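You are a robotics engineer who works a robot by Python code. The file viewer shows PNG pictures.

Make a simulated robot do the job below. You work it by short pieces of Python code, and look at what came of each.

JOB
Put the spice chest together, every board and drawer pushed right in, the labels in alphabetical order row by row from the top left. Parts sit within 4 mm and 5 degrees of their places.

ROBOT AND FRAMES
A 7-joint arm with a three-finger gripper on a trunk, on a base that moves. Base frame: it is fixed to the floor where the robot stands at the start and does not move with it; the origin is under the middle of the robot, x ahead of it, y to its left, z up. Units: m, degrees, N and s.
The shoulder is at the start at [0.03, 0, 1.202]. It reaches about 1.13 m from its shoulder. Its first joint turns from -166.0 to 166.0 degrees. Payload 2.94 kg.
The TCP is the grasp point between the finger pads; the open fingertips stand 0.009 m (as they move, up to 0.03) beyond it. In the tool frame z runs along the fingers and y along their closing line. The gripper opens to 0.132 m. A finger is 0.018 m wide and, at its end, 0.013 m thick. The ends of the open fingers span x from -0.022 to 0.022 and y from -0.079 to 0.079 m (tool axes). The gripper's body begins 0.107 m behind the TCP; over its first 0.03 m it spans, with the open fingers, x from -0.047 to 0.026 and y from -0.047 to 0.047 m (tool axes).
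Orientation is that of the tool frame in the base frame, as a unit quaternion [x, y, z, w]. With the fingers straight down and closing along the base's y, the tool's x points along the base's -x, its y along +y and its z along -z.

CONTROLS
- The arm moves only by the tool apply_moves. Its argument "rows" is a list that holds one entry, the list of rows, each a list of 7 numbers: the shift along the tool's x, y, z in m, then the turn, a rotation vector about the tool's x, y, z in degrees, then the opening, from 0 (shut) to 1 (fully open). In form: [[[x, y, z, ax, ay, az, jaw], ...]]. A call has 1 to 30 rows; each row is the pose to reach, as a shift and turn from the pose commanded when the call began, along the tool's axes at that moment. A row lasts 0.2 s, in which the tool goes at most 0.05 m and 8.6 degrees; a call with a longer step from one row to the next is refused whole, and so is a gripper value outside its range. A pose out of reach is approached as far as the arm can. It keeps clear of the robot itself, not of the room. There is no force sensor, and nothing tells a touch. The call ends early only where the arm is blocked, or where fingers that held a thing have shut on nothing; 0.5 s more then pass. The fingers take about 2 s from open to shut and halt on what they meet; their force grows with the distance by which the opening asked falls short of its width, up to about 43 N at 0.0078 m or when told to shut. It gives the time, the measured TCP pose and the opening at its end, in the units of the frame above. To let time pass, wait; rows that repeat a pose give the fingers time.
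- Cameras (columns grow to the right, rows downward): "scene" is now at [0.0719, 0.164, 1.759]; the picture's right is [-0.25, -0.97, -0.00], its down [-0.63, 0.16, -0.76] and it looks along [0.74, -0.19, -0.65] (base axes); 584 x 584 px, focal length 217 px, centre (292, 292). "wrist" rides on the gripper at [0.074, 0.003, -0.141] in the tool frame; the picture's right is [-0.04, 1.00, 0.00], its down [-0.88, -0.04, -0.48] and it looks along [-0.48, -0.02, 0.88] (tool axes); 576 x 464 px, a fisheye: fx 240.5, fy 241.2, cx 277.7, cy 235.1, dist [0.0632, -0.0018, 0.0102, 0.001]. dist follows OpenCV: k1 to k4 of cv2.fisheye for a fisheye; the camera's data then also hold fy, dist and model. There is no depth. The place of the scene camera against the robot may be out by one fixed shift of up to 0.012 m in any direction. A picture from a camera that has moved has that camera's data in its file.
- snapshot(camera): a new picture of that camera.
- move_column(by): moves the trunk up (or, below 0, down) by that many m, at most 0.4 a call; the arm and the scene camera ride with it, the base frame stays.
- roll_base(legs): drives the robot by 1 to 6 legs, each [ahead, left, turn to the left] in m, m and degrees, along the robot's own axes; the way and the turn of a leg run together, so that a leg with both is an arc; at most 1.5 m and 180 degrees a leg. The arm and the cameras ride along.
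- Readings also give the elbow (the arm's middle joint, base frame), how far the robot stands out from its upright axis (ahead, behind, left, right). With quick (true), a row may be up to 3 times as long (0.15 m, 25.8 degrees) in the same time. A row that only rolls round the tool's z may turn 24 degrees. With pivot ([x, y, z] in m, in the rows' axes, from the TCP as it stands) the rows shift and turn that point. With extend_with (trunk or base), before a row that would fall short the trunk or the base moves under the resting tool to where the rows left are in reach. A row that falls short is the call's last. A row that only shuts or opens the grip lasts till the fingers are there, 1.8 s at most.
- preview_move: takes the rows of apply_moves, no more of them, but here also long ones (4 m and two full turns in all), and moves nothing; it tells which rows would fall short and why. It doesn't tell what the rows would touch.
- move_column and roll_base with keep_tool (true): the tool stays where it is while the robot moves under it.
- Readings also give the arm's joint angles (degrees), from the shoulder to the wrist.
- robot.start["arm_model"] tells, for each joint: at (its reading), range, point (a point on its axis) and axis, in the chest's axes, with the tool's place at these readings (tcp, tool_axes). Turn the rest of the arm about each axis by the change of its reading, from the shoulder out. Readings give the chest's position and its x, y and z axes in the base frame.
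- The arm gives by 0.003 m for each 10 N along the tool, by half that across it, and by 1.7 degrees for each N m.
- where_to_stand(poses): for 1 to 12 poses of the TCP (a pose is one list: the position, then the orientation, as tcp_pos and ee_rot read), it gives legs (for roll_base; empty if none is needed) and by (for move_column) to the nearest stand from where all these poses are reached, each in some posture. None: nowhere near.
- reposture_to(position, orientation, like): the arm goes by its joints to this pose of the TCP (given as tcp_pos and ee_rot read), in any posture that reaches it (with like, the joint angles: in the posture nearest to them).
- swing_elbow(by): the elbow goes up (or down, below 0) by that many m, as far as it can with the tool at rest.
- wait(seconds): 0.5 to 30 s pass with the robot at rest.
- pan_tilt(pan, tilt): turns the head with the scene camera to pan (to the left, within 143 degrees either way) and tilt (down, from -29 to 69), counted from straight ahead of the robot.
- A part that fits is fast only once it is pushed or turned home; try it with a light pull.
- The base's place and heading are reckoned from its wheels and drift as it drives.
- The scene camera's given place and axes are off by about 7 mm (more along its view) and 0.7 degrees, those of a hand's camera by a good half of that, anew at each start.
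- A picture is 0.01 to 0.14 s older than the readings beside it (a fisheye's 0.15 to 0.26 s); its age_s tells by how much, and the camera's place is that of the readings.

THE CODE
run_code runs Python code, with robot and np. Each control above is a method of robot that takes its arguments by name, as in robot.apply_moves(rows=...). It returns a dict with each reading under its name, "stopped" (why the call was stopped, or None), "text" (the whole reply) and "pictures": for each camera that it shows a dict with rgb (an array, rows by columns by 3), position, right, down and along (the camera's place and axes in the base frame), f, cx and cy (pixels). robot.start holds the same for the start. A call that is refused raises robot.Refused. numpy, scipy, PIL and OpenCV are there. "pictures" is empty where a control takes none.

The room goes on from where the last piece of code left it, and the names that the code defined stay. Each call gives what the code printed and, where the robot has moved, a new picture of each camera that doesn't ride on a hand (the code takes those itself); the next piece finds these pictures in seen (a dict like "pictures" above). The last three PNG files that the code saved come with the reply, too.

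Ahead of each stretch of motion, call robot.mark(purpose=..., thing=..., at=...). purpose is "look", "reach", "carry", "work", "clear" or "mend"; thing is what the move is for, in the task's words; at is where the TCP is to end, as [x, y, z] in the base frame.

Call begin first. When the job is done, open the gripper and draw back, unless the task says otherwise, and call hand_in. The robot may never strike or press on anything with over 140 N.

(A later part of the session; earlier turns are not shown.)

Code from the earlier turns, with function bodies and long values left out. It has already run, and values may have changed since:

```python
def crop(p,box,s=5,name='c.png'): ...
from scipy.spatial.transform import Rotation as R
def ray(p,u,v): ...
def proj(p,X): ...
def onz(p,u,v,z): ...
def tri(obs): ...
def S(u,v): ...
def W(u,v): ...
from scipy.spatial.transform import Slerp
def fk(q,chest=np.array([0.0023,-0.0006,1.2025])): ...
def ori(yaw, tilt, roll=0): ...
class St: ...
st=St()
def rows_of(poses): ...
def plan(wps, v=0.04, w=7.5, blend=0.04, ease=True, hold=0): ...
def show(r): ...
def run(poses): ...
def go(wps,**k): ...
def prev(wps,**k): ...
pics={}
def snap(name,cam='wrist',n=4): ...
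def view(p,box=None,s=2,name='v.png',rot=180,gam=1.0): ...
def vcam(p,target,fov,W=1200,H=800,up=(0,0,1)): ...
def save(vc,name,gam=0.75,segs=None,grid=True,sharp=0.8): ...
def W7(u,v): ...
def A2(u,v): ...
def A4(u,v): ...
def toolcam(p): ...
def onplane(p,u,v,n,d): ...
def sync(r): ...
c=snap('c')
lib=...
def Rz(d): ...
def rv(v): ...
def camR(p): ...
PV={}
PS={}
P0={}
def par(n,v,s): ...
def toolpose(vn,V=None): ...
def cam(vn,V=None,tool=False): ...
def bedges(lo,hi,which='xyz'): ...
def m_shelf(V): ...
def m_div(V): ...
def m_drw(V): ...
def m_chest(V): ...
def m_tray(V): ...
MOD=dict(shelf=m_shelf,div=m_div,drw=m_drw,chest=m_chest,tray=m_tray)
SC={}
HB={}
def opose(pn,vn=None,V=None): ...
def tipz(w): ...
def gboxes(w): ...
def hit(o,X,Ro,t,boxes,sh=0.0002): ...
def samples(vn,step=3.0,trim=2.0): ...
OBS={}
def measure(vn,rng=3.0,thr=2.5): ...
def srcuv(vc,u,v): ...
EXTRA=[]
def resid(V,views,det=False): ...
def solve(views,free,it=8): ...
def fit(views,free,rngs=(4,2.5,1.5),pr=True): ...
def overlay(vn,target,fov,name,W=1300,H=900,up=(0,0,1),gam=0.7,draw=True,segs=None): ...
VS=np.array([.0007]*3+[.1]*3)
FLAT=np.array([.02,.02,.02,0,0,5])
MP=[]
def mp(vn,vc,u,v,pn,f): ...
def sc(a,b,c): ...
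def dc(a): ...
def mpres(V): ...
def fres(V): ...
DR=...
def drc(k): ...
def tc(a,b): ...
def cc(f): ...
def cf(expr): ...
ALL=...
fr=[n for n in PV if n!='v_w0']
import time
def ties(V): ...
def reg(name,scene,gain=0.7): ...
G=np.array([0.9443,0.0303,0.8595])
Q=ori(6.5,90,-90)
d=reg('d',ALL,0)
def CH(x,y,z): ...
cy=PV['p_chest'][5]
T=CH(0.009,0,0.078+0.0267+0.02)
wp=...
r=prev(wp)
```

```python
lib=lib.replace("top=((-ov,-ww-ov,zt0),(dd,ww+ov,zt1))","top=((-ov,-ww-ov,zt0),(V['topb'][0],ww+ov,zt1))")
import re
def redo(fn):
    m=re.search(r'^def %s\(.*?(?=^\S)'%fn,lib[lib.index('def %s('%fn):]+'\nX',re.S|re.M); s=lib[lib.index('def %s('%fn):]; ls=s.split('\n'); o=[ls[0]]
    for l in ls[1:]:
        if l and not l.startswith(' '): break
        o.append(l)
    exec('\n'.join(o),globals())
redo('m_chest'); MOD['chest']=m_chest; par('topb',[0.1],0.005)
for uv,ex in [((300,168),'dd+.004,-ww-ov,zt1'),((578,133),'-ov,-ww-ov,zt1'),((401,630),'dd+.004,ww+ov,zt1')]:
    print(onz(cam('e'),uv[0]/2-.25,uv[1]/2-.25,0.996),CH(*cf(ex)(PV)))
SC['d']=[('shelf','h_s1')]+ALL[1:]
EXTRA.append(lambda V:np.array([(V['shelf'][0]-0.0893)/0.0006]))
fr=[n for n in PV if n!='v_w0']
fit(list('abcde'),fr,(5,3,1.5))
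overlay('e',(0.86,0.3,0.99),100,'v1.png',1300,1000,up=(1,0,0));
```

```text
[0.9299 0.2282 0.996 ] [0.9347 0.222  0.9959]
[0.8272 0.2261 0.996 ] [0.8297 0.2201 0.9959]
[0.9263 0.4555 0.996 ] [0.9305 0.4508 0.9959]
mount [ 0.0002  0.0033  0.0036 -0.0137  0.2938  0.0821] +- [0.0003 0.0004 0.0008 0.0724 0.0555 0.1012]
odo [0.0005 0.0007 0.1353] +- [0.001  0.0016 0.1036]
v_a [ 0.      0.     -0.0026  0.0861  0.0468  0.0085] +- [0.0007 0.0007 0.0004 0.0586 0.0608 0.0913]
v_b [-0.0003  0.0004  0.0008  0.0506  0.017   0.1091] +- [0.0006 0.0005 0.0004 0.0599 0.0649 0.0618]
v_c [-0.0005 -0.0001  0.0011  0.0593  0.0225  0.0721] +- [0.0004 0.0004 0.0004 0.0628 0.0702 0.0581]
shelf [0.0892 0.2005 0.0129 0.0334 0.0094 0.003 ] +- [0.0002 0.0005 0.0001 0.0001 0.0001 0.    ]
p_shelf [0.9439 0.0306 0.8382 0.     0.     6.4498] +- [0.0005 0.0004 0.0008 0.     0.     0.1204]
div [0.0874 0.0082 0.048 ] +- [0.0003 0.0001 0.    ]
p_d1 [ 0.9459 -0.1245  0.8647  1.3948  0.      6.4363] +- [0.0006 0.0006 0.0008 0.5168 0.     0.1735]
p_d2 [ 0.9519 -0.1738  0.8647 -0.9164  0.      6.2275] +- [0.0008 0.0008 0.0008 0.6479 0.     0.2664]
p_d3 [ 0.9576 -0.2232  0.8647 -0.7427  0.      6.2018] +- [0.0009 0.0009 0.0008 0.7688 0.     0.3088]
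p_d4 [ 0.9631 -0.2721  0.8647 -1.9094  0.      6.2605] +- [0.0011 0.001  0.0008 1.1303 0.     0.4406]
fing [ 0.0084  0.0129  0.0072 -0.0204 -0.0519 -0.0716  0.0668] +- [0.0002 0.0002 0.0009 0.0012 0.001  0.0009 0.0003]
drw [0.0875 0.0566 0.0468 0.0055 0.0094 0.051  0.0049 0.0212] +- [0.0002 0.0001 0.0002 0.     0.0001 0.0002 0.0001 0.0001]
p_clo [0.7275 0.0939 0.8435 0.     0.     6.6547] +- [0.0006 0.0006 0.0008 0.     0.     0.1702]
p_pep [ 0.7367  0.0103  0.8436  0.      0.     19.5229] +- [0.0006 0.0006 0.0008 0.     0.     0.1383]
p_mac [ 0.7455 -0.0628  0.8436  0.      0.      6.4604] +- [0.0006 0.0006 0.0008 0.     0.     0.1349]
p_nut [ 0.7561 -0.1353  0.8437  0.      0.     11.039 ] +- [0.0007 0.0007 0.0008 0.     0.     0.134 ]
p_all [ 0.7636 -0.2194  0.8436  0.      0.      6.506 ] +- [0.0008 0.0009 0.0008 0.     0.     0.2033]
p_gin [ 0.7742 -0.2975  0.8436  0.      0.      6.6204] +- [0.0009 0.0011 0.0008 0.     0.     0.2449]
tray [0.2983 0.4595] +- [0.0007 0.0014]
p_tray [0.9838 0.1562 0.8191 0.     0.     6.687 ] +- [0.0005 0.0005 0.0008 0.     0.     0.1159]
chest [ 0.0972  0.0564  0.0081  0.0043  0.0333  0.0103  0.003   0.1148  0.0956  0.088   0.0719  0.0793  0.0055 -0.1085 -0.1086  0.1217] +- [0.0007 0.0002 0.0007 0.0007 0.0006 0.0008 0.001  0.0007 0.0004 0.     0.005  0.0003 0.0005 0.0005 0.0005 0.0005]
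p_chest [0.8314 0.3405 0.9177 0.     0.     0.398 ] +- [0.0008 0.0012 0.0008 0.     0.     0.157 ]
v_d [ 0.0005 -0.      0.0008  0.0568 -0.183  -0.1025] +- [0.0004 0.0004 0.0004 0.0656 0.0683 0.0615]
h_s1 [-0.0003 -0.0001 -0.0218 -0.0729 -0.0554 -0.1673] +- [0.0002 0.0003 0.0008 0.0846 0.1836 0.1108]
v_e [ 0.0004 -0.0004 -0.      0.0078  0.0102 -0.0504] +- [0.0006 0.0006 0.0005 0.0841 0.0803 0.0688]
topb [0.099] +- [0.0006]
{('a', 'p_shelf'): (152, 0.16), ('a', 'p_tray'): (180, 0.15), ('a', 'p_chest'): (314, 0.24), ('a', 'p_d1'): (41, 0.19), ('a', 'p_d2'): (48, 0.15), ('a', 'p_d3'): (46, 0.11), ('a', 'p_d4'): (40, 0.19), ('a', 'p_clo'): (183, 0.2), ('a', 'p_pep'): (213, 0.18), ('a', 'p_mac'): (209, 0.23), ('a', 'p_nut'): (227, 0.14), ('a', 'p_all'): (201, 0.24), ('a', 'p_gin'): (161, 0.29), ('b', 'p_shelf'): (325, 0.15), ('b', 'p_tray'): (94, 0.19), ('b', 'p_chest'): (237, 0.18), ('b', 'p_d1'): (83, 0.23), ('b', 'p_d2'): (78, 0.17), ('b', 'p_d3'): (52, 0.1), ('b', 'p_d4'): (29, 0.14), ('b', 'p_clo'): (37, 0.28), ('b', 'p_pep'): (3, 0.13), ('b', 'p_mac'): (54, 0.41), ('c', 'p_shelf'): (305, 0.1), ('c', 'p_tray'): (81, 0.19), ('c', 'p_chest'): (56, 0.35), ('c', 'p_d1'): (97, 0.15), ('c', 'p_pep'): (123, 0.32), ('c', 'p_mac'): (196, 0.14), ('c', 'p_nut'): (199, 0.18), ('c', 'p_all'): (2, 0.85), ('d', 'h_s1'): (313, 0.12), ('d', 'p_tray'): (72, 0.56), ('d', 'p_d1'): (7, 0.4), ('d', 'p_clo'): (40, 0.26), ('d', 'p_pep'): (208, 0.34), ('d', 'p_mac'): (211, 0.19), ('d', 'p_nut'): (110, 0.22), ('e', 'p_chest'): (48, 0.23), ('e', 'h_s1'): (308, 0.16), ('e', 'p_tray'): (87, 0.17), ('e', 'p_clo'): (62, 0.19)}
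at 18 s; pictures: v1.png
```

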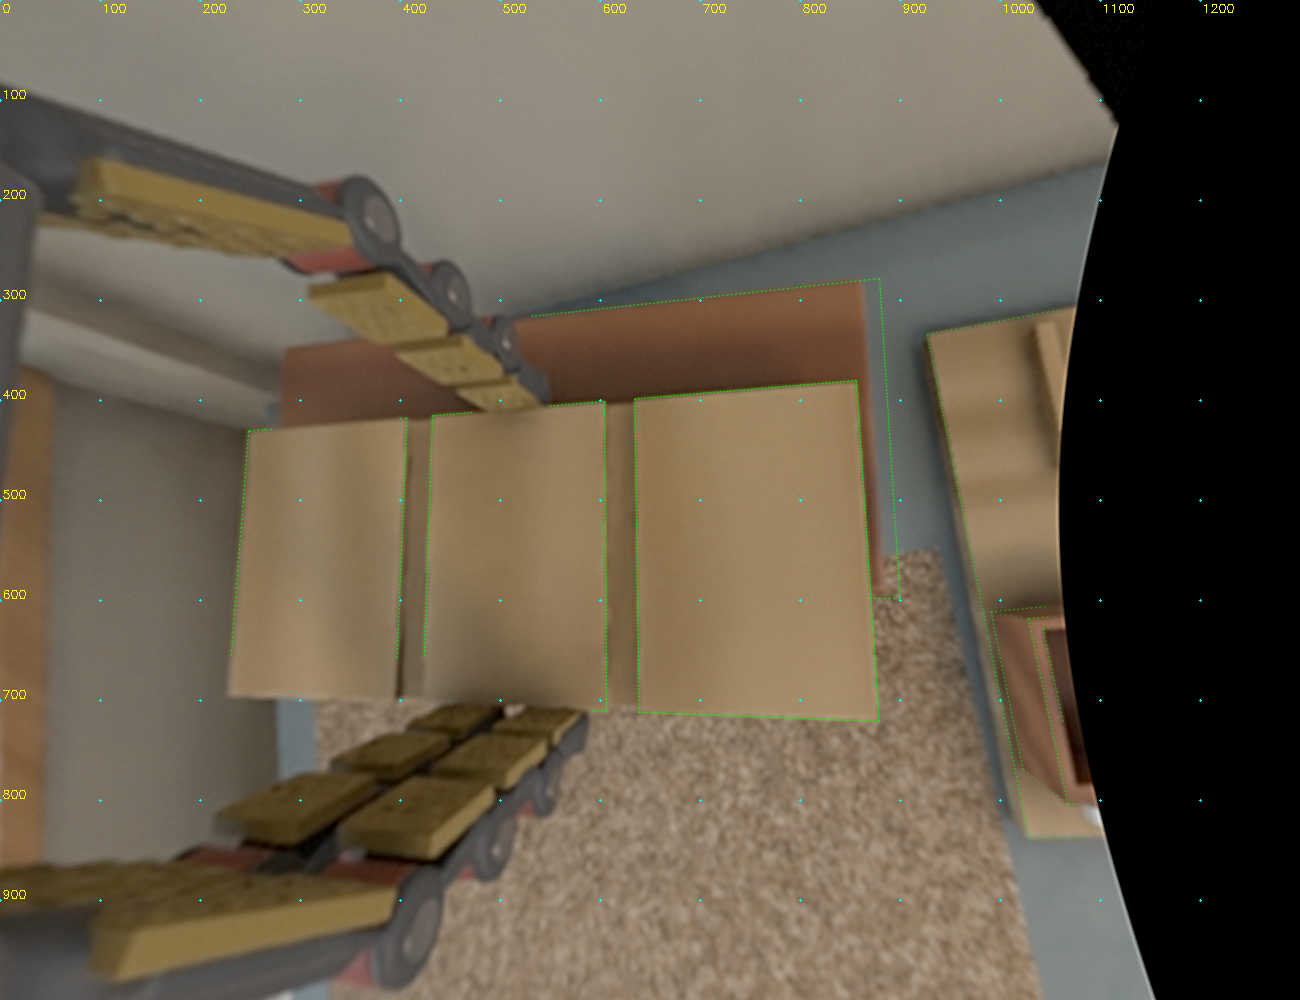

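```python
MP2=[('e',np.array(uv)/2-.25,'p_chest',f) for uv,f in [((300,168),lambda V:cf('dd,-ww-ov,zt1')(V)*[0,1,1]+[V['topb'][0],0,0]),((578,133),cf('-ov,-ww-ov,zt1')),((401,630),lambda V:cf('dd,ww+ov,zt1')(V)*[0,1,1]+[V['topb'][0],0,0])]]
MP+=MP2
par('intr',[0,0,0,0,0],np.array([.004,.001,1.0,1.0,.004]))
lib=lib.replace("q['right'],q['down'],q['along']=M.T; return q","q['right'],q['down'],q['along']=M.T\n    i=V['intr']; q['f']=240.5*(1+i[0]); q['fy']=241.2*(1+i[0]+i[1]); q['cx']=277.7+i[2]; q['cy']=235.1+i[3]; q['dist']=pics[vn]['dist']+np.array([i[4],0,0,0]); return q"); redo('cam')
PV['chest']=P0['chest'].copy()
for vn in OBS: OBS[vn].pop(('chest','p_chest'),None)
EXTRA[0]=lambda V:mpres(V)*.7
fr=[n for n in PV if n!='v_w0']
solve(list('abcde'),fr,15); print(PV['chest'],PV['p_chest'],PV['intr'])
EXTRA[0]=lambda V:mpres(V)*.2
fit(list('abcde'),fr,(2.5,2,1.5))
overlay('e',(0.86,0.3,0.99),100,'v1.png',1300,1000,up=(1,0,0));overlay('a',(0.87,0.32,0.9),45,'v2.png',1200,1000);
```

```text
[ 0.0945  0.0561  0.0074  0.004   0.033   0.01    0.003   0.1112  0.0997  0.088   0.072   0.0781  0.0045 -0.1073 -0.1129  0.119 ] [0.8309 0.34   0.9171 0.     0.     1.151 ] [-0.0001 -0.0015 -0.8462  1.0497  0.0018]
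mount [-0.0001  0.0031  0.0038 -0.0103  0.27    0.0476] +- [0.0004 0.0004 0.0008 0.1063 0.0908 0.1079]
odo [0.0008 0.0006 0.1261] +- [0.001  0.0016 0.1039]
v_a [ 0.      0.     -0.0025  0.0979  0.0286  0.008 ] +- [0.0007 0.0007 0.0004 0.0591 0.0616 0.0913]
v_b [-0.0004  0.0003  0.001   0.0484 -0.022   0.0496] +- [0.0006 0.0005 0.0004 0.0602 0.0676 0.0647]
v_c [-0.0004  0.      0.0008 -0.0092  0.0392  0.0831] +- [0.0004 0.0004 0.0004 0.0635 0.0714 0.0596]
shelf [0.0891 0.2005 0.0129 0.0334 0.0094 0.003 ] +- [0.0002 0.0005 0.0001 0.0001 0.0001 0.    ]
p_shelf [0.9439 0.0305 0.838  0.     0.     6.4997] +- [0.0005 0.0004 0.0008 0.     0.     0.1272]
div [0.0872 0.0082 0.048 ] +- [0.0003 0.0001 0.    ]
p_d1 [ 0.946  -0.1245  0.8647  1.2531  0.      6.4922] +- [0.0006 0.0006 0.0008 0.5283 0.     0.18  ]
p_d2 [ 0.952  -0.1738  0.8647 -1.0149  0.      6.2309] +- [0.0008 0.0008 0.0008 0.6406 0.     0.2731]
p_d3 [ 0.9578 -0.2231  0.8646 -0.7871  0.      6.2495] +- [0.0009 0.0009 0.0008 0.7704 0.     0.318 ]
p_d4 [ 0.9634 -0.2719  0.8646 -2.1115  0.      6.2861] +- [0.0011 0.001  0.0008 1.1015 0.     0.4317]
fing [ 0.0084  0.0129  0.0073 -0.0203 -0.0519 -0.0715  0.0667] +- [0.0002 0.0002 0.0009 0.0012 0.001  0.0009 0.0003]
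drw [0.0874 0.0566 0.0469 0.0055 0.0094 0.051  0.0049 0.0212] +- [0.0002 0.0001 0.0002 0.     0.0001 0.0002 0.0001 0.0001]
p_clo [0.7277 0.0936 0.8434 0.     0.     6.6444] +- [0.0006 0.0006 0.0008 0.     0.     0.1719]
p_pep [ 0.737   0.01    0.8434  0.      0.     19.6201] +- [0.0006 0.0006 0.0008 0.     0.     0.1435]
p_mac [ 0.7458 -0.0631  0.8435  0.      0.      6.5226] +- [0.0006 0.0006 0.0008 0.     0.     0.1403]
p_nut [ 0.7565 -0.1355  0.8435  0.      0.     11.1031] +- [0.0007 0.0007 0.0008 0.     0.     0.1394]
p_all [ 0.7642 -0.2195  0.8434  0.      0.      6.5715] +- [0.0008 0.0009 0.0008 0.     0.     0.2111]
p_gin [ 0.7749 -0.2976  0.8434  0.      0.      6.7117] +- [0.001  0.0011 0.0008 0.     0.     0.2534]
tray [0.298  0.4588] +- [0.0007 0.0014]
p_tray [0.9836 0.1561 0.8191 0.     0.     6.744 ] +- [0.0006 0.0005 0.0008 0.     0.     0.1224]
chest [ 0.0957  0.0565  0.0079  0.0042  0.0333  0.0103  0.003   0.1119  0.0974  0.088   0.072   0.0794  0.0034 -0.11   -0.1143  0.1198] +- [0.0007 0.0002 0.0006 0.0007 0.0006 0.0008 0.001  0.0007 0.0004 0.     0.005  0.0003 0.0005 0.0005 0.0005 0.0007]
p_chest [0.8318 0.3407 0.9173 0.     0.     0.8523] +- [0.0008 0.0012 0.0008 0.     0.     0.1515]
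v_d [ 0.0005 -0.0001  0.0007  0.0219 -0.1625 -0.0999] +- [0.0004 0.0004 0.0004 0.0664 0.0701 0.0632]
h_s1 [-0.0003 -0.0002 -0.0218 -0.025  -0.0099 -0.1153] +- [0.0002 0.0003 0.0008 0.0889 0.1871 0.116 ]
v_e [ 0.0003 -0.0003 -0.      0.0412  0.0032 -0.01  ] +- [0.0006 0.0006 0.0005 0.0853 0.0834 0.0695]
topb [0.0982] +- [0.0006]
intr [-0.0019 -0.0017 -0.3077  0.3755  0.0025] +- [0.0012 0.0006 0.4862 0.3916 0.0008]
{('a', 'p_shelf'): (152, 0.17), ('a', 'p_tray'): (179, 0.13), ('a', 'p_chest'): (295, 0.19), ('a', 'p_d1'): (41, 0.19), ('a', 'p_d2'): (48, 0.14), ('a', 'p_d3'): (45, 0.12), ('a', 'p_d4'): (41, 0.17), ('a', 'p_clo'): (186, 0.2), ('a', 'p_pep'): (212, 0.17), ('a', 'p_mac'): (211, 0.25), ('a', 'p_nut'): (227, 0.16), ('a', 'p_all'): (199, 0.23), ('a', 'p_gin'): (162, 0.28), ('b', 'p_shelf'): (325, 0.15), ('b', 'p_tray'): (94, 0.2), ('b', 'p_chest'): (226, 0.16), ('b', 'p_d1'): (85, 0.2), ('b', 'p_d2'): (79, 0.16), ('b', 'p_d3'): (52, 0.11), ('b', 'p_d4'): (30, 0.11), ('b', 'p_clo'): (36, 0.32), ('b', 'p_pep'): (3, 0.11), ('b', 'p_mac'): (54, 0.32), ('c', 'p_shelf'): (305, 0.1), ('c', 'p_tray'): (93, 0.19), ('c', 'p_chest'): (45, 0.22), ('c', 'p_d1'): (97, 0.16), ('c', 'p_pep'): (124, 0.26), ('c', 'p_mac'): (200, 0.15), ('c', 'p_nut'): (205, 0.17), ('c', 'p_all'): (3, 0.82), ('d', 'h_s1'): (314, 0.12), ('d', 'p_tray'): (70, 0.53), ('d', 'p_d1'): (6, 0.32), ('d', 'p_clo'): (39, 0.25), ('d', 'p_pep'): (207, 0.32), ('d', 'p_mac'): (214, 0.19), ('d', 'p_nut'): (109, 0.2), ('e', 'p_chest'): (87, 0.16), ('e', 'h_s1'): (309, 0.16), ('e', 'p_tray'): (87, 0.17), ('e', 'p_clo'): (61, 0.19)}
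at 18 s; pictures: v1.png, v2.png
```

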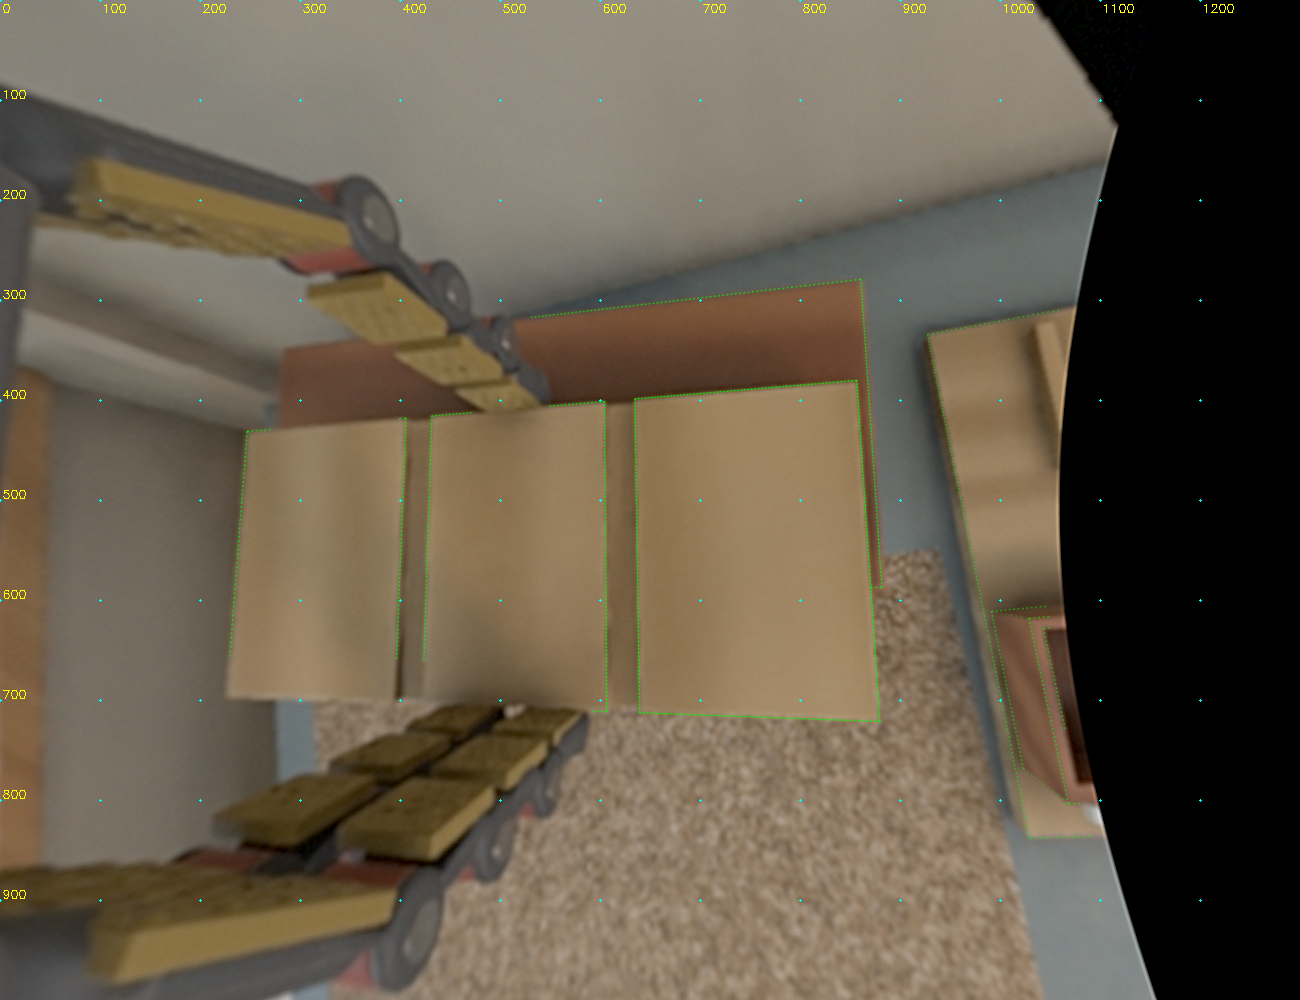

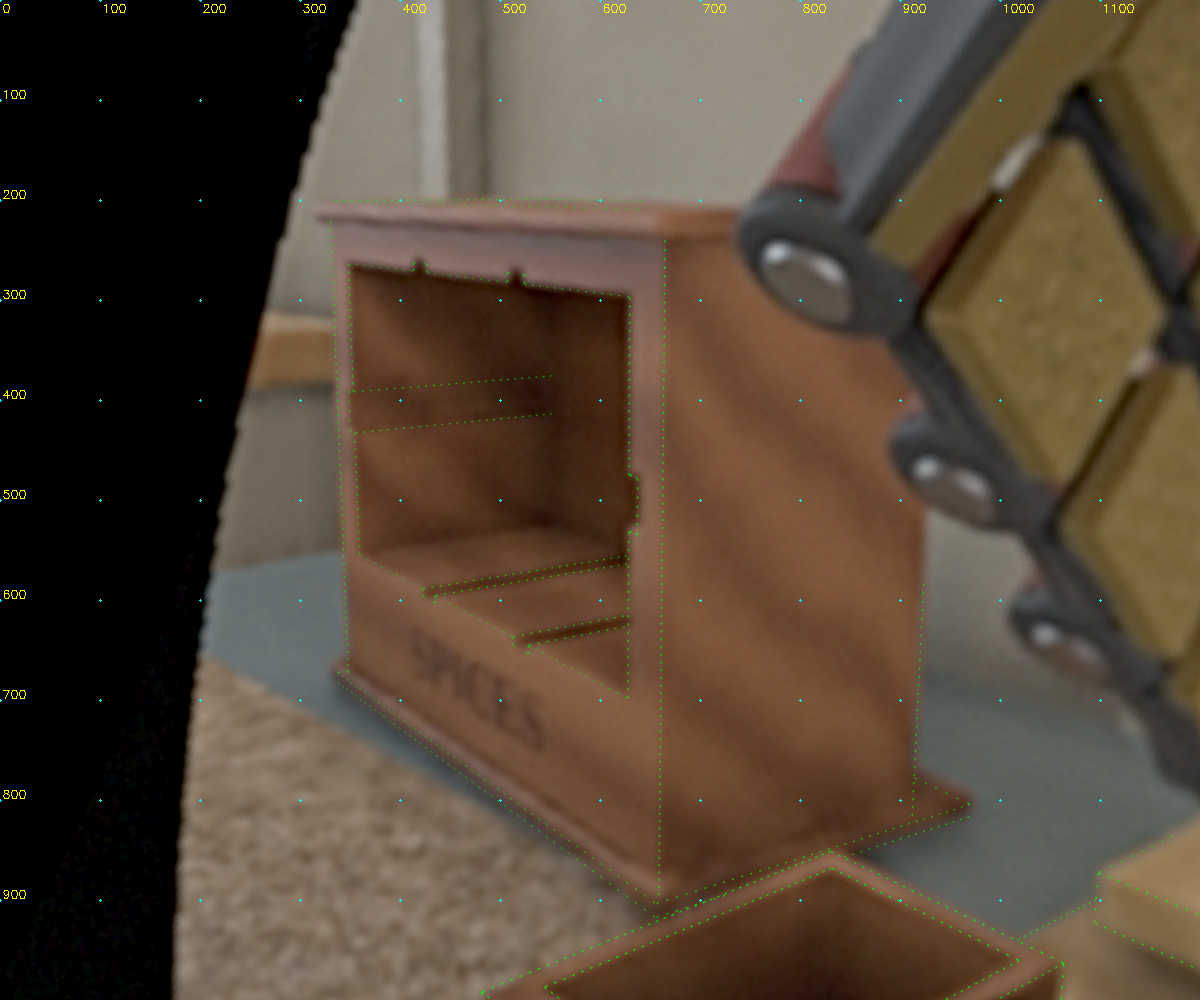

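```python
cy=PV['p_chest'][5]; Q=ori(cy,90,-90)
T=CH(0.011,0,0.0794+0.0281)
robot.mark(purpose='carry',thing='shelf board',at=T.tolist())
go([(T+[0,0,0.005],Q,0.61,0.012),(T,Q,0.61,0.004)])
robot.mark(purpose='clear',thing='shelf board',at=(T+[0,0,0.02]).tolist())
run([(T,Q,0.8),(T+[0,0,0.008],Q,0.8),(T+[0,0,0.02],Q,0.8)])
par('p_s2',list(CH(0.011,0,0.0794+0.0064))+[0,0,cy],FLAT)
f=reg('f',[('chest','p_chest'),('shelf','p_s2'),('tray','p_tray'),('drw','p_clo')]); view(f,None,2,'v.png',rot=0)
fit(['f'],['v_f','p_s2']);
```

```text
t 19.4 tcp [0.8423 0.3394 1.0253] err mm [-0.5 -1.5  0.5] rot err [ 0.08 -0.24  0.28] w 0.0887 q [-18.9, 24.1, 40.3, 54.5, 0.1, 60.6, -72.1] chest z 1.1971 stopped None
t 21.0 tcp [0.843  0.3411 1.0467] err mm [0.2 0.2 1.9] rot err [ 0.08 -0.24 -0.04] w 0.1054 q [-18.9, 23.4, 39.2, 54.5, 0.1, 62.5, -71.7] chest z 1.1979 stopped None
cam-tcp [-0.8 -0.8  0.8] [ 0.04 -0.09 -0.16]
v_f [ 0.0002  0.0004 -0.0012  0.184  -0.0506 -0.0212] +- [0.0005 0.0002 0.0006 0.0445 0.0822 0.0624]
p_s2 [0.843  0.3411 1.0099 0.     0.     0.5651] +- [0.0005 0.0002 0.0007 0.     0.     0.0806]
{('f', 'p_chest'): (45, 0.43), ('f', 'p_s2'): (331, 0.16), ('f', 'p_tray'): (73, 0.22), ('f', 'p_clo'): (25, 0.46)}
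at 21 s; pictures: scene, v.png
```

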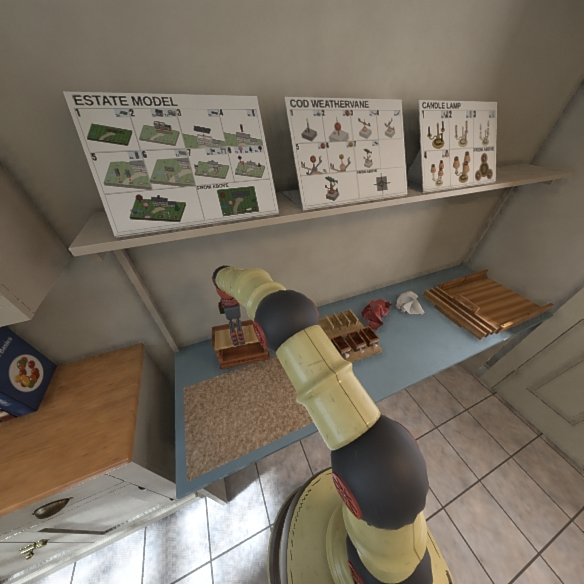

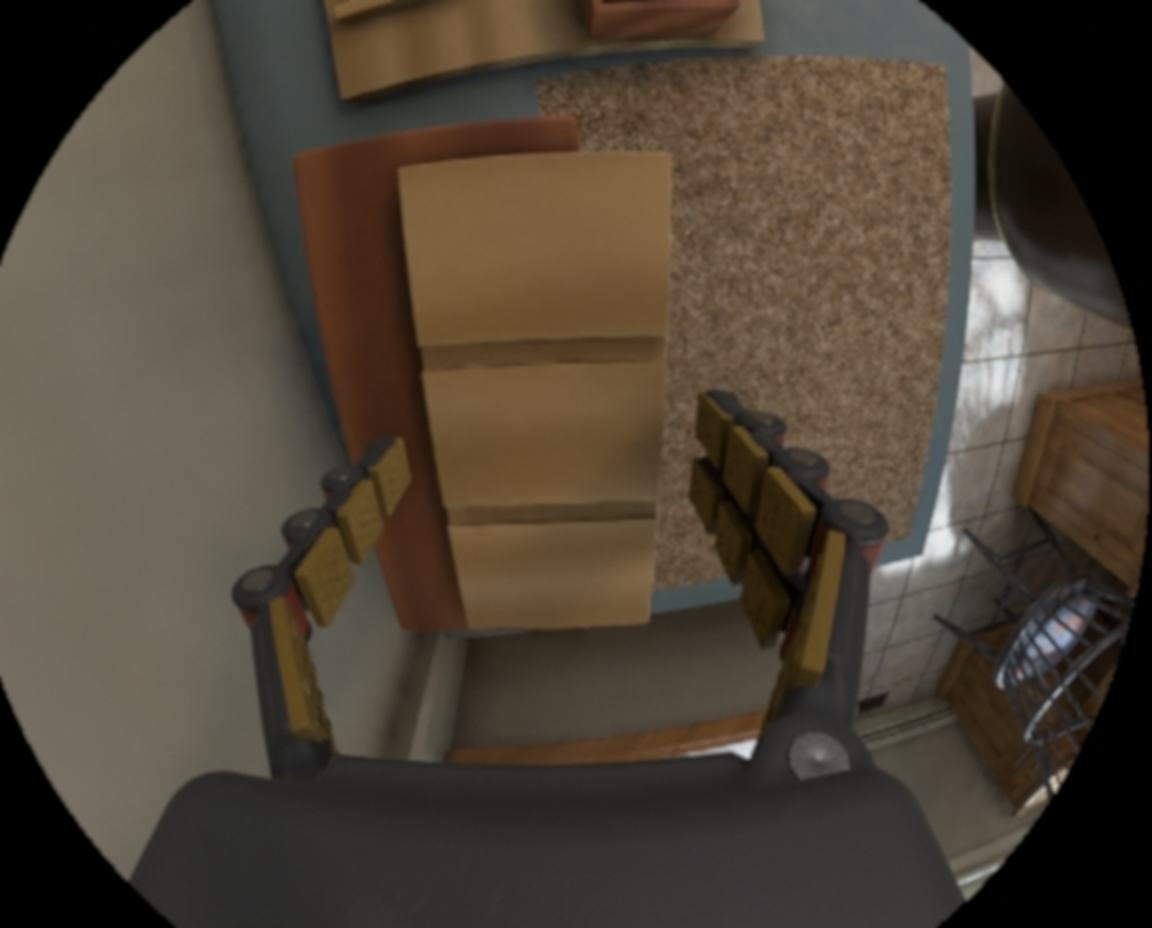

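```python
old=f['rgb'].copy()
time.sleep(0.5)
f2=snap('f2'); print(f2['age_s'],f['age_s'],f2['position'],f['position'],np.abs(f2['rgb'].astype(float)-old).mean())
pics['f']['rgb']=f2['rgb']
PS['v_f']=VS*5; PV['p_s2']=P0['p_s2'].copy()
fit(['f'],['v_f','p_s2'],(6,4,2,1.5));
overlay('f',(0.86,0.3,0.99),100,'v1.png',1300,1000,up=(1,0,0));
```

```text
0.216 0.216 [0.8397 0.2657 1.1861] [0.8397 0.2657 1.1861] 4.065485811781609
v_f [-0.0013 -0.001  -0.0067  0.0715 -0.0821 -0.0172] +- [0.0002 0.0002 0.0002 0.0425 0.0822 0.0624]
p_s2 [0.8415 0.3397 1.0044 0.     0.     0.5768] +- [0.0002 0.0001 0.0003 0.     0.     0.0784]
{('f', 'p_chest'): (111, 0.19), ('f', 'p_s2'): (330, 0.16), ('f', 'p_tray'): (86, 0.24), ('f', 'p_clo'): (23, 0.48)}
at 21 s; pictures: v1.png
```

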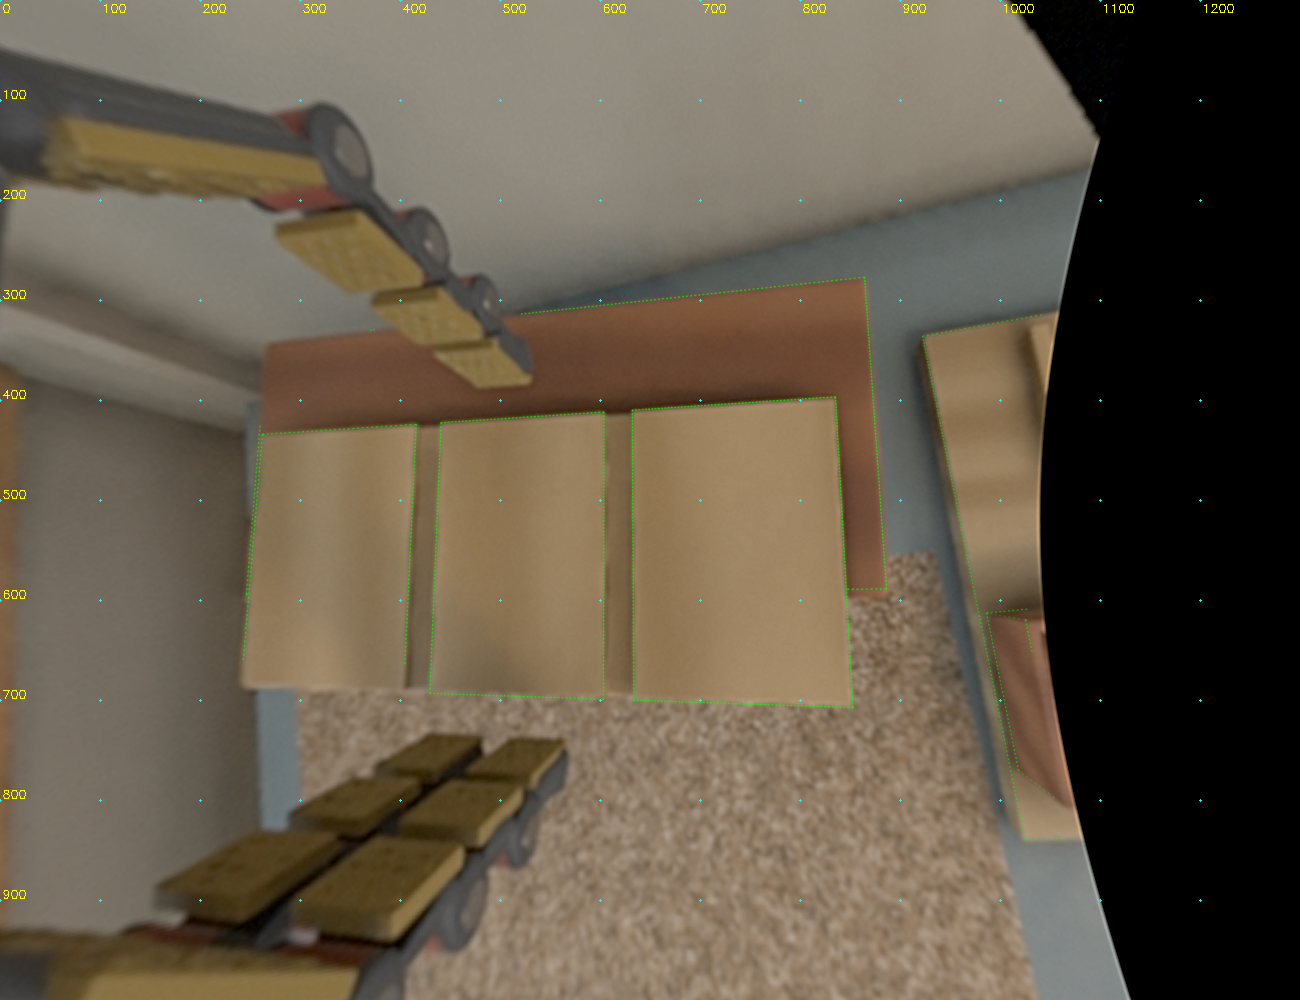

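```python
robot.mark(purpose='reach',thing='shelf board front edge',at=CH(-0.08,0,0.087).tolist())
r=robot.move_column(by=-0.2,keep_tool=True); st.r=r; show(r); print(r['text'])
_reg=reg
def reg(name,scene,gain=0.7,wait=True):
    if wait: st.r=robot.wait(seconds=0.5); show(st.r)
    return _reg(name,scene,gain)
g=reg('g',SC['f'],1.0,False)
for n in 'acef': PS['v_'+n]=np.array([.004]*3+[.6]*3)
fit(['g'],['v_g'],(4,2,1.5));
```

```text
t 25.2 tcp [0.8433 0.3415 1.0471] err mm [0.8 0.9 1.4] rot err [ 0.04 -0.14  0.04] w 0.1054 q [-18.9, 19.8, 32.8, 42.9, 0.1, 84.1, -71.7] chest z 1.0028 stopped None
time: 25.2
tcp_pos: [0.8433, 0.3415, 1.0471]
ee_rot: [0.712, -0.702, 0.001, -0.002]
width: 0.1054
joint angles: [-18.9, 19.8, 32.8, 42.9, 0.1, 84.1, -71.7]
elbow: [0.4431, 0.2029, 1.3168]
trunk travel left (down, up): [-0.062, 0.478]
robot x, y, heading: [0.1492, 0.1149, 0.1]
stands out: [0.768, 0.291, 0.279, 0.27]
chest position: [0.1551, 0.113, 1.0028]
chest axes: [[1.0, 0.0018, -0.0053], [-0.0019, 1.0, -0.0026], [0.0053, 0.0026, 1.0]]
head pan, tilt: [-14.2, 40.4]
cam-tcp [-0.2 -0.1  0.4] [ 0.    0.05 -0.08]
v_g [-0.0016 -0.0007 -0.0003  0.0816 -0.0729 -0.0314] +- [0.0001 0.0001 0.0001 0.0293 0.0527 0.036 ]
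{('g', 'p_chest'): (106, 0.18), ('g', 'p_s2'): (323, 0.17), ('g', 'p_tray'): (86, 0.16), ('g', 'p_clo'): (37, 0.33)}
at 25 s; pictures: scene
```

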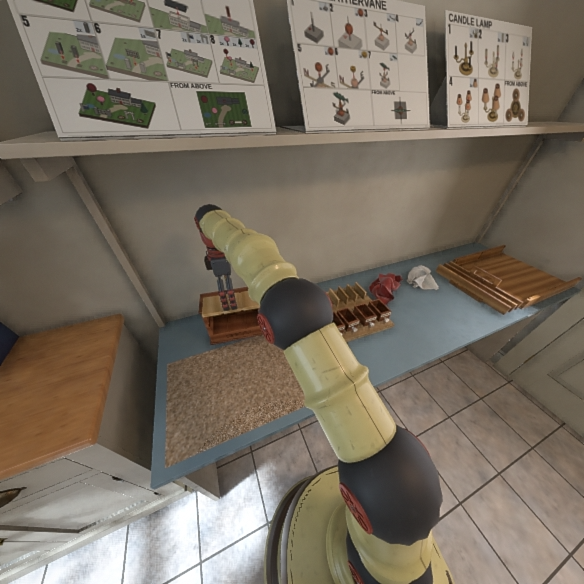

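```python
def boxpts(lo,hi,s=0.004):
    ax=[np.linspace(lo[i],hi[i],max(2,int((hi[i]-lo[i])/s)+1)) for i in range(3)]
    Gd=np.stack(np.meshgrid(*ax,indexing='ij'),-1); m=np.ones(Gd.shape[:3],bool); m[1:-1,1:-1,1:-1]=False; return Gd[m]
def gpts(w):
    z=tipz(w); h=w/2
    F=[((-.022,h,z-.09),(.022,h+.021,z-.024)),((-.009,-h-.021,z-.09),(.009,-h,z-.024)),((-.022,h,z-.03),(.022,h+.013,z)),((-.009,-h-.013,z-.03),(.009,-h,z))]
    B=[((-.047,-.05,-.2),(.03,.05,-.107)),((-.022,min(h,.02),-.12),(.022,max(h+.021,.042),z-.085)),((-.009,-max(h+.021,.042),-.12),(.009,-min(h,.02),z-.085)),((.05,-.025,-.175),(.105,.03,-.125)),((-.06,-.06,-.33),(.06,.06,-.18))]
    return dict(fingers=np.concatenate([boxpts(*b) for b in F]),body=np.concatenate([boxpts(*b,0.01) for b in B]))
def sdist(X,Ro,t,boxes):
    Y=(X-t)@Ro; d=9
    for lo,hi in boxes:
        q=np.maximum(np.array(lo)-Y,Y-np.array(hi)); d=min(d,(np.linalg.norm(np.maximum(q,0),axis=1)+np.minimum(q.max(1),0)).min())
    return d
def clear(poses,scene,wmin=0,held=None,lim=0.02):
    res={}; pp=[(st.p,st.R,st.jaw)]+list(poses)
    for k in range(1,len(pp)):
        for fr_ in (0.5,1):
            P=pp[k-1][0]*(1-fr_)+pp[k][0]*fr_; Q=Slerp([0,1],R.concatenate([pp[k-1][1],pp[k][1]]))(fr_)
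            gp=gpts(max(wmin,0.132*max(pp[max(0,k-2)][2],pp[k][2])))
            if held:
                Ro,t=opose(held[1]); gp['held']=np.concatenate([boxpts(*b) for b in MOD[held[0]](PV)[1]])@Ro.T+t
            for part,X in gp.items():
                X=Q.apply(X)+P
                for m,pn in list(scene)+[(None,'table')]:
                    d=X[:,2].min()-0.804 if m is None else sdist(X,*opose(pn),MOD[m](PV)[1])
                    if d<res.get((part,pn),(lim*1000,))[0]/1000: res[part,pn]=(round(d*1000,1),k)
    print('clearances mm',{k:(float(v[0]),v[1]) for k,v in res.items()},'rows',len(poses)); return res
wp=[(CH(0.0,0,0.14),ori(cy,82,-90),0.65),(CH(-0.05,0,0.135),ori(cy,50,-90),0.35),(CH(-0.08,0,0.108),ori(cy,20,-90),0.3),(CH(-0.082,0,0.087),ori(cy,0,-90),0.3)]
res=clear(plan(wp),SC['g']); r=prev(wp)
if 'every row is in reach' in r['text'] and min([v[0] for v in res.values()]+[99])>8:
    go(wp); h=reg('h',[('chest','p_chest'),('shelf','p_s2'),('tray','p_tray'),('drw','p_clo')]); view(h,None,2,'v.png',rot=-90)
```

```text
clearances mm {('fingers', 'p_s2'): (16.0, 4)} rows 14
14 every row is in reach
t 28.5 tcp [0.7499 0.3399 1.0048] err mm [0.1 0.4 0.5] rot err [-0.12  0.57  0.29] w 0.0391 q [-36.3, -43.4, 96.3, 82.0, -134.8, 54.3, 59.8] chest z 1.0059 stopped None
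t 29.0 tcp [0.7503 0.3398 1.0049] err mm [0.5 0.3 0.6] rot err [-0.12  0.57  0.29] w 0.0391 q [-36.3, -43.3, 96.2, 81.9, -134.7, 54.3, 59.7] chest z 1.0059 stopped None
cam-tcp [-0.6  0.5 -1.3] [-0.15  0.52  0.17]
at 29 s; pictures: scene, v.png
```

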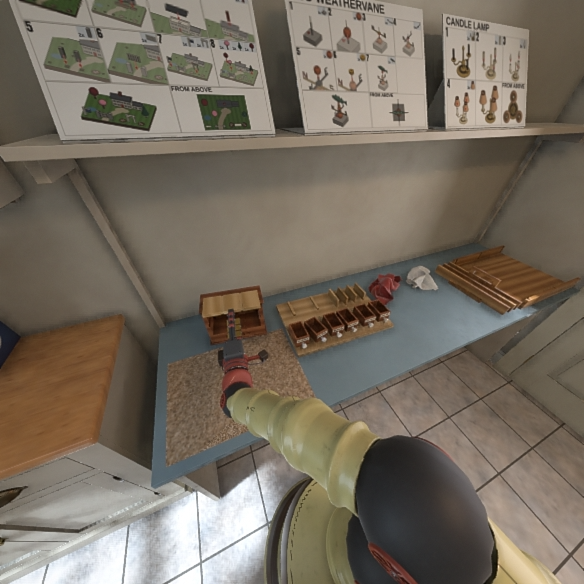

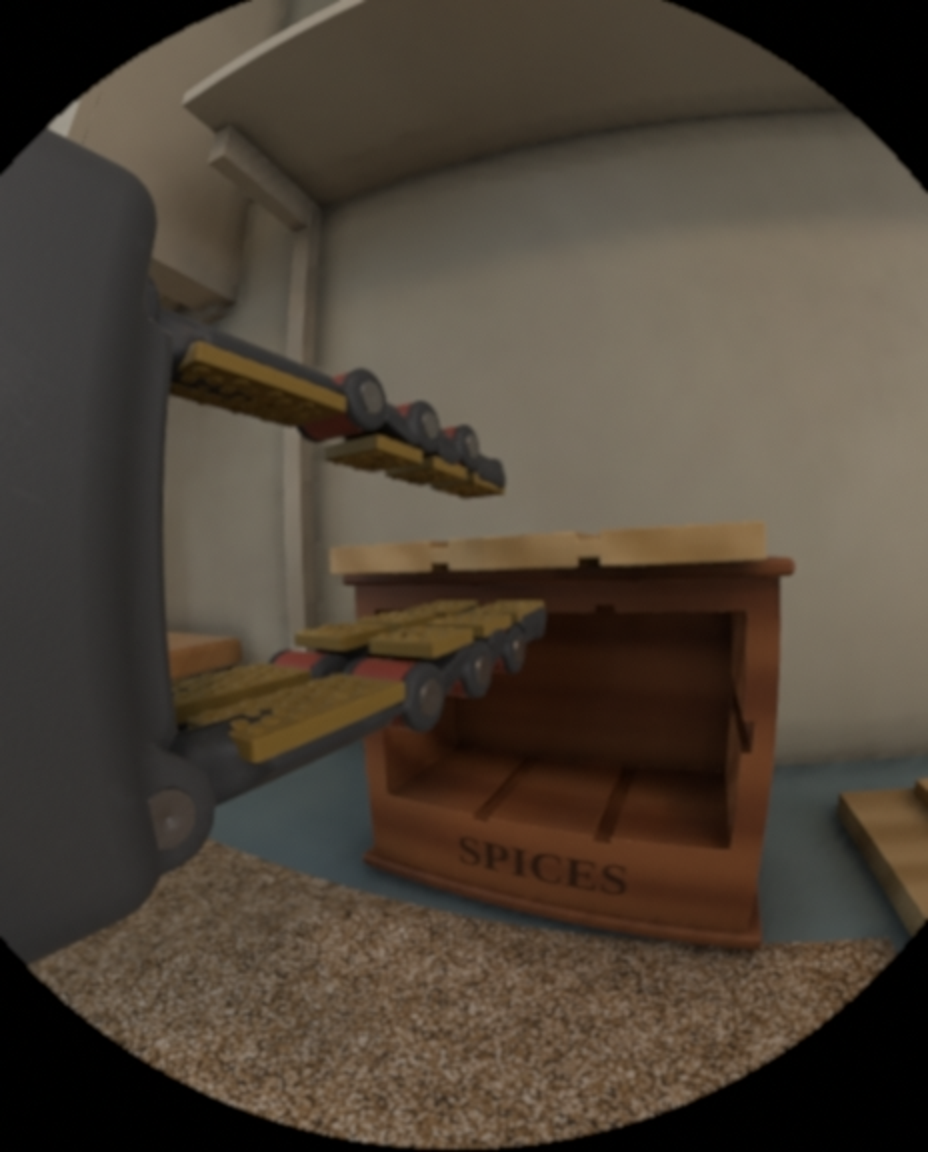

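```python
EXTRA.append(lambda V:np.array([(V['p_s2'][2]-V['shelf'][2]/2-V['p_chest'][2]-V['chest'][11])/0.0003]))
def tie_d(V):
    Ro,t=opose('h_s1','d',V); return (t-V['p_shelf'][:3])/np.array([.001,.0005,.0005])
EXTRA.append(tie_d)
fr=[n for n in PV if n!='v_w0']
t0=time.time(); fit(list('abcdefgh'),fr,(3.5,2,1.5)); print(time.time()-t0)
overlay('h',CH(0,-0.02,0),70,'v1.png',1400,1200,gam=0.55); overlay('h',CH(0,-0.06,0),40,'v2.png',1200,1200,gam=0.5,draw=False);
```

```text
mount [-0.0002  0.0031  0.0044  0.123   0.3378  0.1505] +- [0.0004 0.0003 0.0006 0.0948 0.0873 0.0763]
odo [0.0001 0.0009 0.0783] +- [0.0028 0.0032 0.2264]
v_a [ 0.0001  0.0009 -0.0035  0.1088 -0.0045  0.0473] +- [0.0028 0.0032 0.0004 0.0615 0.076  0.2333]
v_b [-0.0005  0.0009  0.      0.0186 -0.0606  0.0552] +- [0.0005 0.0005 0.0004 0.0605 0.07   0.066 ]
v_c [0.0005 0.     0.0007 0.0529 0.1098 0.0798] +- [0.0005 0.0005 0.0004 0.0768 0.0871 0.0688]
shelf [0.0893 0.201  0.0133 0.0335 0.0094 0.003 ] +- [0.0002 0.0004 0.0001 0.0001 0.     0.    ]
p_shelf [0.9449 0.031  0.8363 0.     0.     6.4103] +- [0.0005 0.0005 0.0006 0.     0.     0.0948]
div [0.0875 0.0082 0.048 ] +- [0.0003 0.0001 0.    ]
p_d1 [ 0.9468 -0.1244  0.8631  1.4224  0.      6.3967] +- [0.0006 0.0007 0.0006 0.5399 0.     0.1549]
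p_d2 [ 0.9528 -0.1738  0.863  -0.9343  0.      6.178 ] +- [0.0007 0.0008 0.0006 0.6408 0.     0.2557]
p_d3 [ 0.9585 -0.2233  0.863  -0.7712  0.      6.2049] +- [0.0009 0.0009 0.0006 0.7677 0.     0.301 ]
p_d4 [ 0.964  -0.2723  0.863  -2.0933  0.      6.117 ] +- [0.0011 0.0011 0.0006 1.0948 0.     0.4163]
fing [ 0.0084  0.0129  0.0076 -0.0198 -0.0513 -0.0709  0.0666] +- [0.0002 0.0002 0.0008 0.001  0.0008 0.0008 0.0003]
drw [0.0876 0.0567 0.0469 0.0055 0.0094 0.051  0.0049 0.0212] +- [0.0002 0.0001 0.0002 0.     0.0001 0.0002 0.0001 0.0001]
p_clo [0.7281 0.0945 0.8419 0.     0.     6.586 ] +- [0.0006 0.0005 0.0006 0.     0.     0.1475]
p_pep [ 0.7373  0.0107  0.8419  0.      0.     19.5325] +- [0.0006 0.0006 0.0006 0.     0.     0.1197]
p_mac [ 0.746  -0.0625  0.8419  0.      0.      6.4447] +- [0.0006 0.0006 0.0006 0.     0.     0.1117]
p_nut [ 0.7566 -0.1351  0.8419  0.      0.     11.0074] +- [0.0006 0.0007 0.0006 0.     0.     0.1107]
p_all [ 0.7641 -0.2193  0.8418  0.      0.      6.4581] +- [0.0008 0.0009 0.0006 0.     0.     0.1918]
p_gin [ 0.7747 -0.2975  0.8418  0.      0.      6.6155] +- [0.0009 0.0011 0.0006 0.     0.     0.2393]
tray [0.2989 0.4593] +- [0.0006 0.0013]
p_tray [0.9851 0.1566 0.8176 0.     0.     6.6268] +- [0.0006 0.0005 0.0006 0.     0.     0.0869]
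chest [ 0.0962  0.0569  0.0076  0.0046  0.0336  0.0093  0.0037  0.1112  0.0979  0.088   0.0722  0.0787  0.004  -0.11   -0.1144  0.1198] +- [0.0003 0.0001 0.0004 0.0003 0.0002 0.0003 0.0003 0.0003 0.0003 0.     0.005  0.0002 0.0002 0.0003 0.0003 0.0006]
p_chest [0.8329 0.3414 0.9164 0.     0.     0.7998] +- [0.0005 0.0006 0.0005 0.     0.     0.0891]
v_d [ 0.0014  0.0001  0.0003  0.0255 -0.0996 -0.0661] +- [0.0005 0.0005 0.0005 0.0676 0.0715 0.067 ]
h_s1 [-0.0001  0.0002 -0.0231 -0.1033 -0.1089 -0.193 ] +- [0.0002 0.0004 0.0005 0.0846 0.1838 0.0862]
v_e [ 0.0018  0.0007 -0.     -0.0164  0.0906 -0.0701] +- [0.0007 0.0005 0.0008 0.0888 0.1202 0.0839]
topb [0.099] +- [0.0004]
intr [-0.0009 -0.001  -0.7716  0.1494  0.002 ] +- [0.001  0.0006 0.388  0.3665 0.0007]
p_s2 [0.8434 0.3409 1.0023 0.     0.     0.4752] +- [0.0005 0.0006 0.0005 0.     0.     0.0891]
v_f [ 0.0005 -0.0001 -0.0074 -0.0036  0.0375 -0.0704] +- [0.0005 0.0005 0.0005 0.072  0.095  0.0742]
v_g [ 0.0001  0.0001 -0.0009  0.042  -0.0048 -0.0717] +- [0.0005 0.0005 0.0005 0.0662 0.0752 0.0656]
v_h [-0.001  -0.0012  0.0009 -0.0013  0.0651 -0.0747] +- [0.0005 0.0005 0.0005 0.0693 0.0798 0.0812]
{('a', 'p_shelf'): (154, 0.17), ('a', 'p_tray'): (179, 0.15), ('a', 'p_chest'): (285, 0.28), ('a', 'p_d1'): (41, 0.19), ('a', 'p_d2'): (48, 0.14), ('a', 'p_d3'): (45, 0.11), ('a', 'p_d4'): (41, 0.15), ('a', 'p_clo'): (185, 0.18), ('a', 'p_pep'): (212, 0.17), ('a', 'p_mac'): (211, 0.23), ('a', 'p_nut'): (227, 0.15), ('a', 'p_all'): (200, 0.23), ('a', 'p_gin'): (162, 0.28), ('b', 'p_shelf'): (325, 0.16), ('b', 'p_tray'): (93, 0.15), ('b', 'p_chest'): (230, 0.2), ('b', 'p_d1'): (84, 0.21), ('b', 'p_d2'): (78, 0.17), ('b', 'p_d3'): (52, 0.1), ('b', 'p_d4'): (30, 0.14), ('b', 'p_clo'): (36, 0.29), ('b', 'p_pep'): (3, 0.1), ('b', 'p_mac'):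 (54, 0.29), ('c', 'p_shelf'): (305, 0.1), ('c', 'p_tray'): (100, 0.21), ('c', 'p_chest'): (48, 0.3), ('c', 'p_d1'): (96, 0.16), ('c', 'p_pep'): (124, 0.3), ('c', 'p_mac'): (199, 0.16), ('c', 'p_nut'): (204, 0.17), ('c', 'p_all'): (3, 0.92), ('d', 'h_s1'): (313, 0.12), ('d', 'p_tray'): (72, 0.57), ('d', 'p_chest'): (10, 0.23), ('d', 'p_d1'): (5, 0.36), ('d', 'p_clo'): (38, 0.29), ('d', 'p_pep'): (205, 0.32), ('d', 'p_mac'): (213, 0.2), ('d', 'p_nut'): (109, 0.2), ('e', 'p_chest'): (87, 0.16), ('e', 'h_s1'): (308, 0.16), ('e', 'p_tray'): (87, 0.18), ('e', 'p_clo'): (61, 0.17), ('f', 'p_chest'): (112, 0.22), ('f', 'p_s2'): (330, 0.16), ('f', 'p_tray'): (86, 0.17), ('f', 'p_clo'): (24, 0.34), ('g', 'p_chest'): (114, 0.19), ('g', 'p_s2'): (327, 0.17), ('g', 'p_tray'): (85, 0.18), ('g', 'p_clo'): (36, 0.28), ('h', 'p_chest'): (467, 0.21), ('h', 'p_s2'): (150, 0.27), ('h', 'p_tray'): (56, 0.16)}
33.67103958129883
at 29 s; pictures: v1.png, v2.png
```

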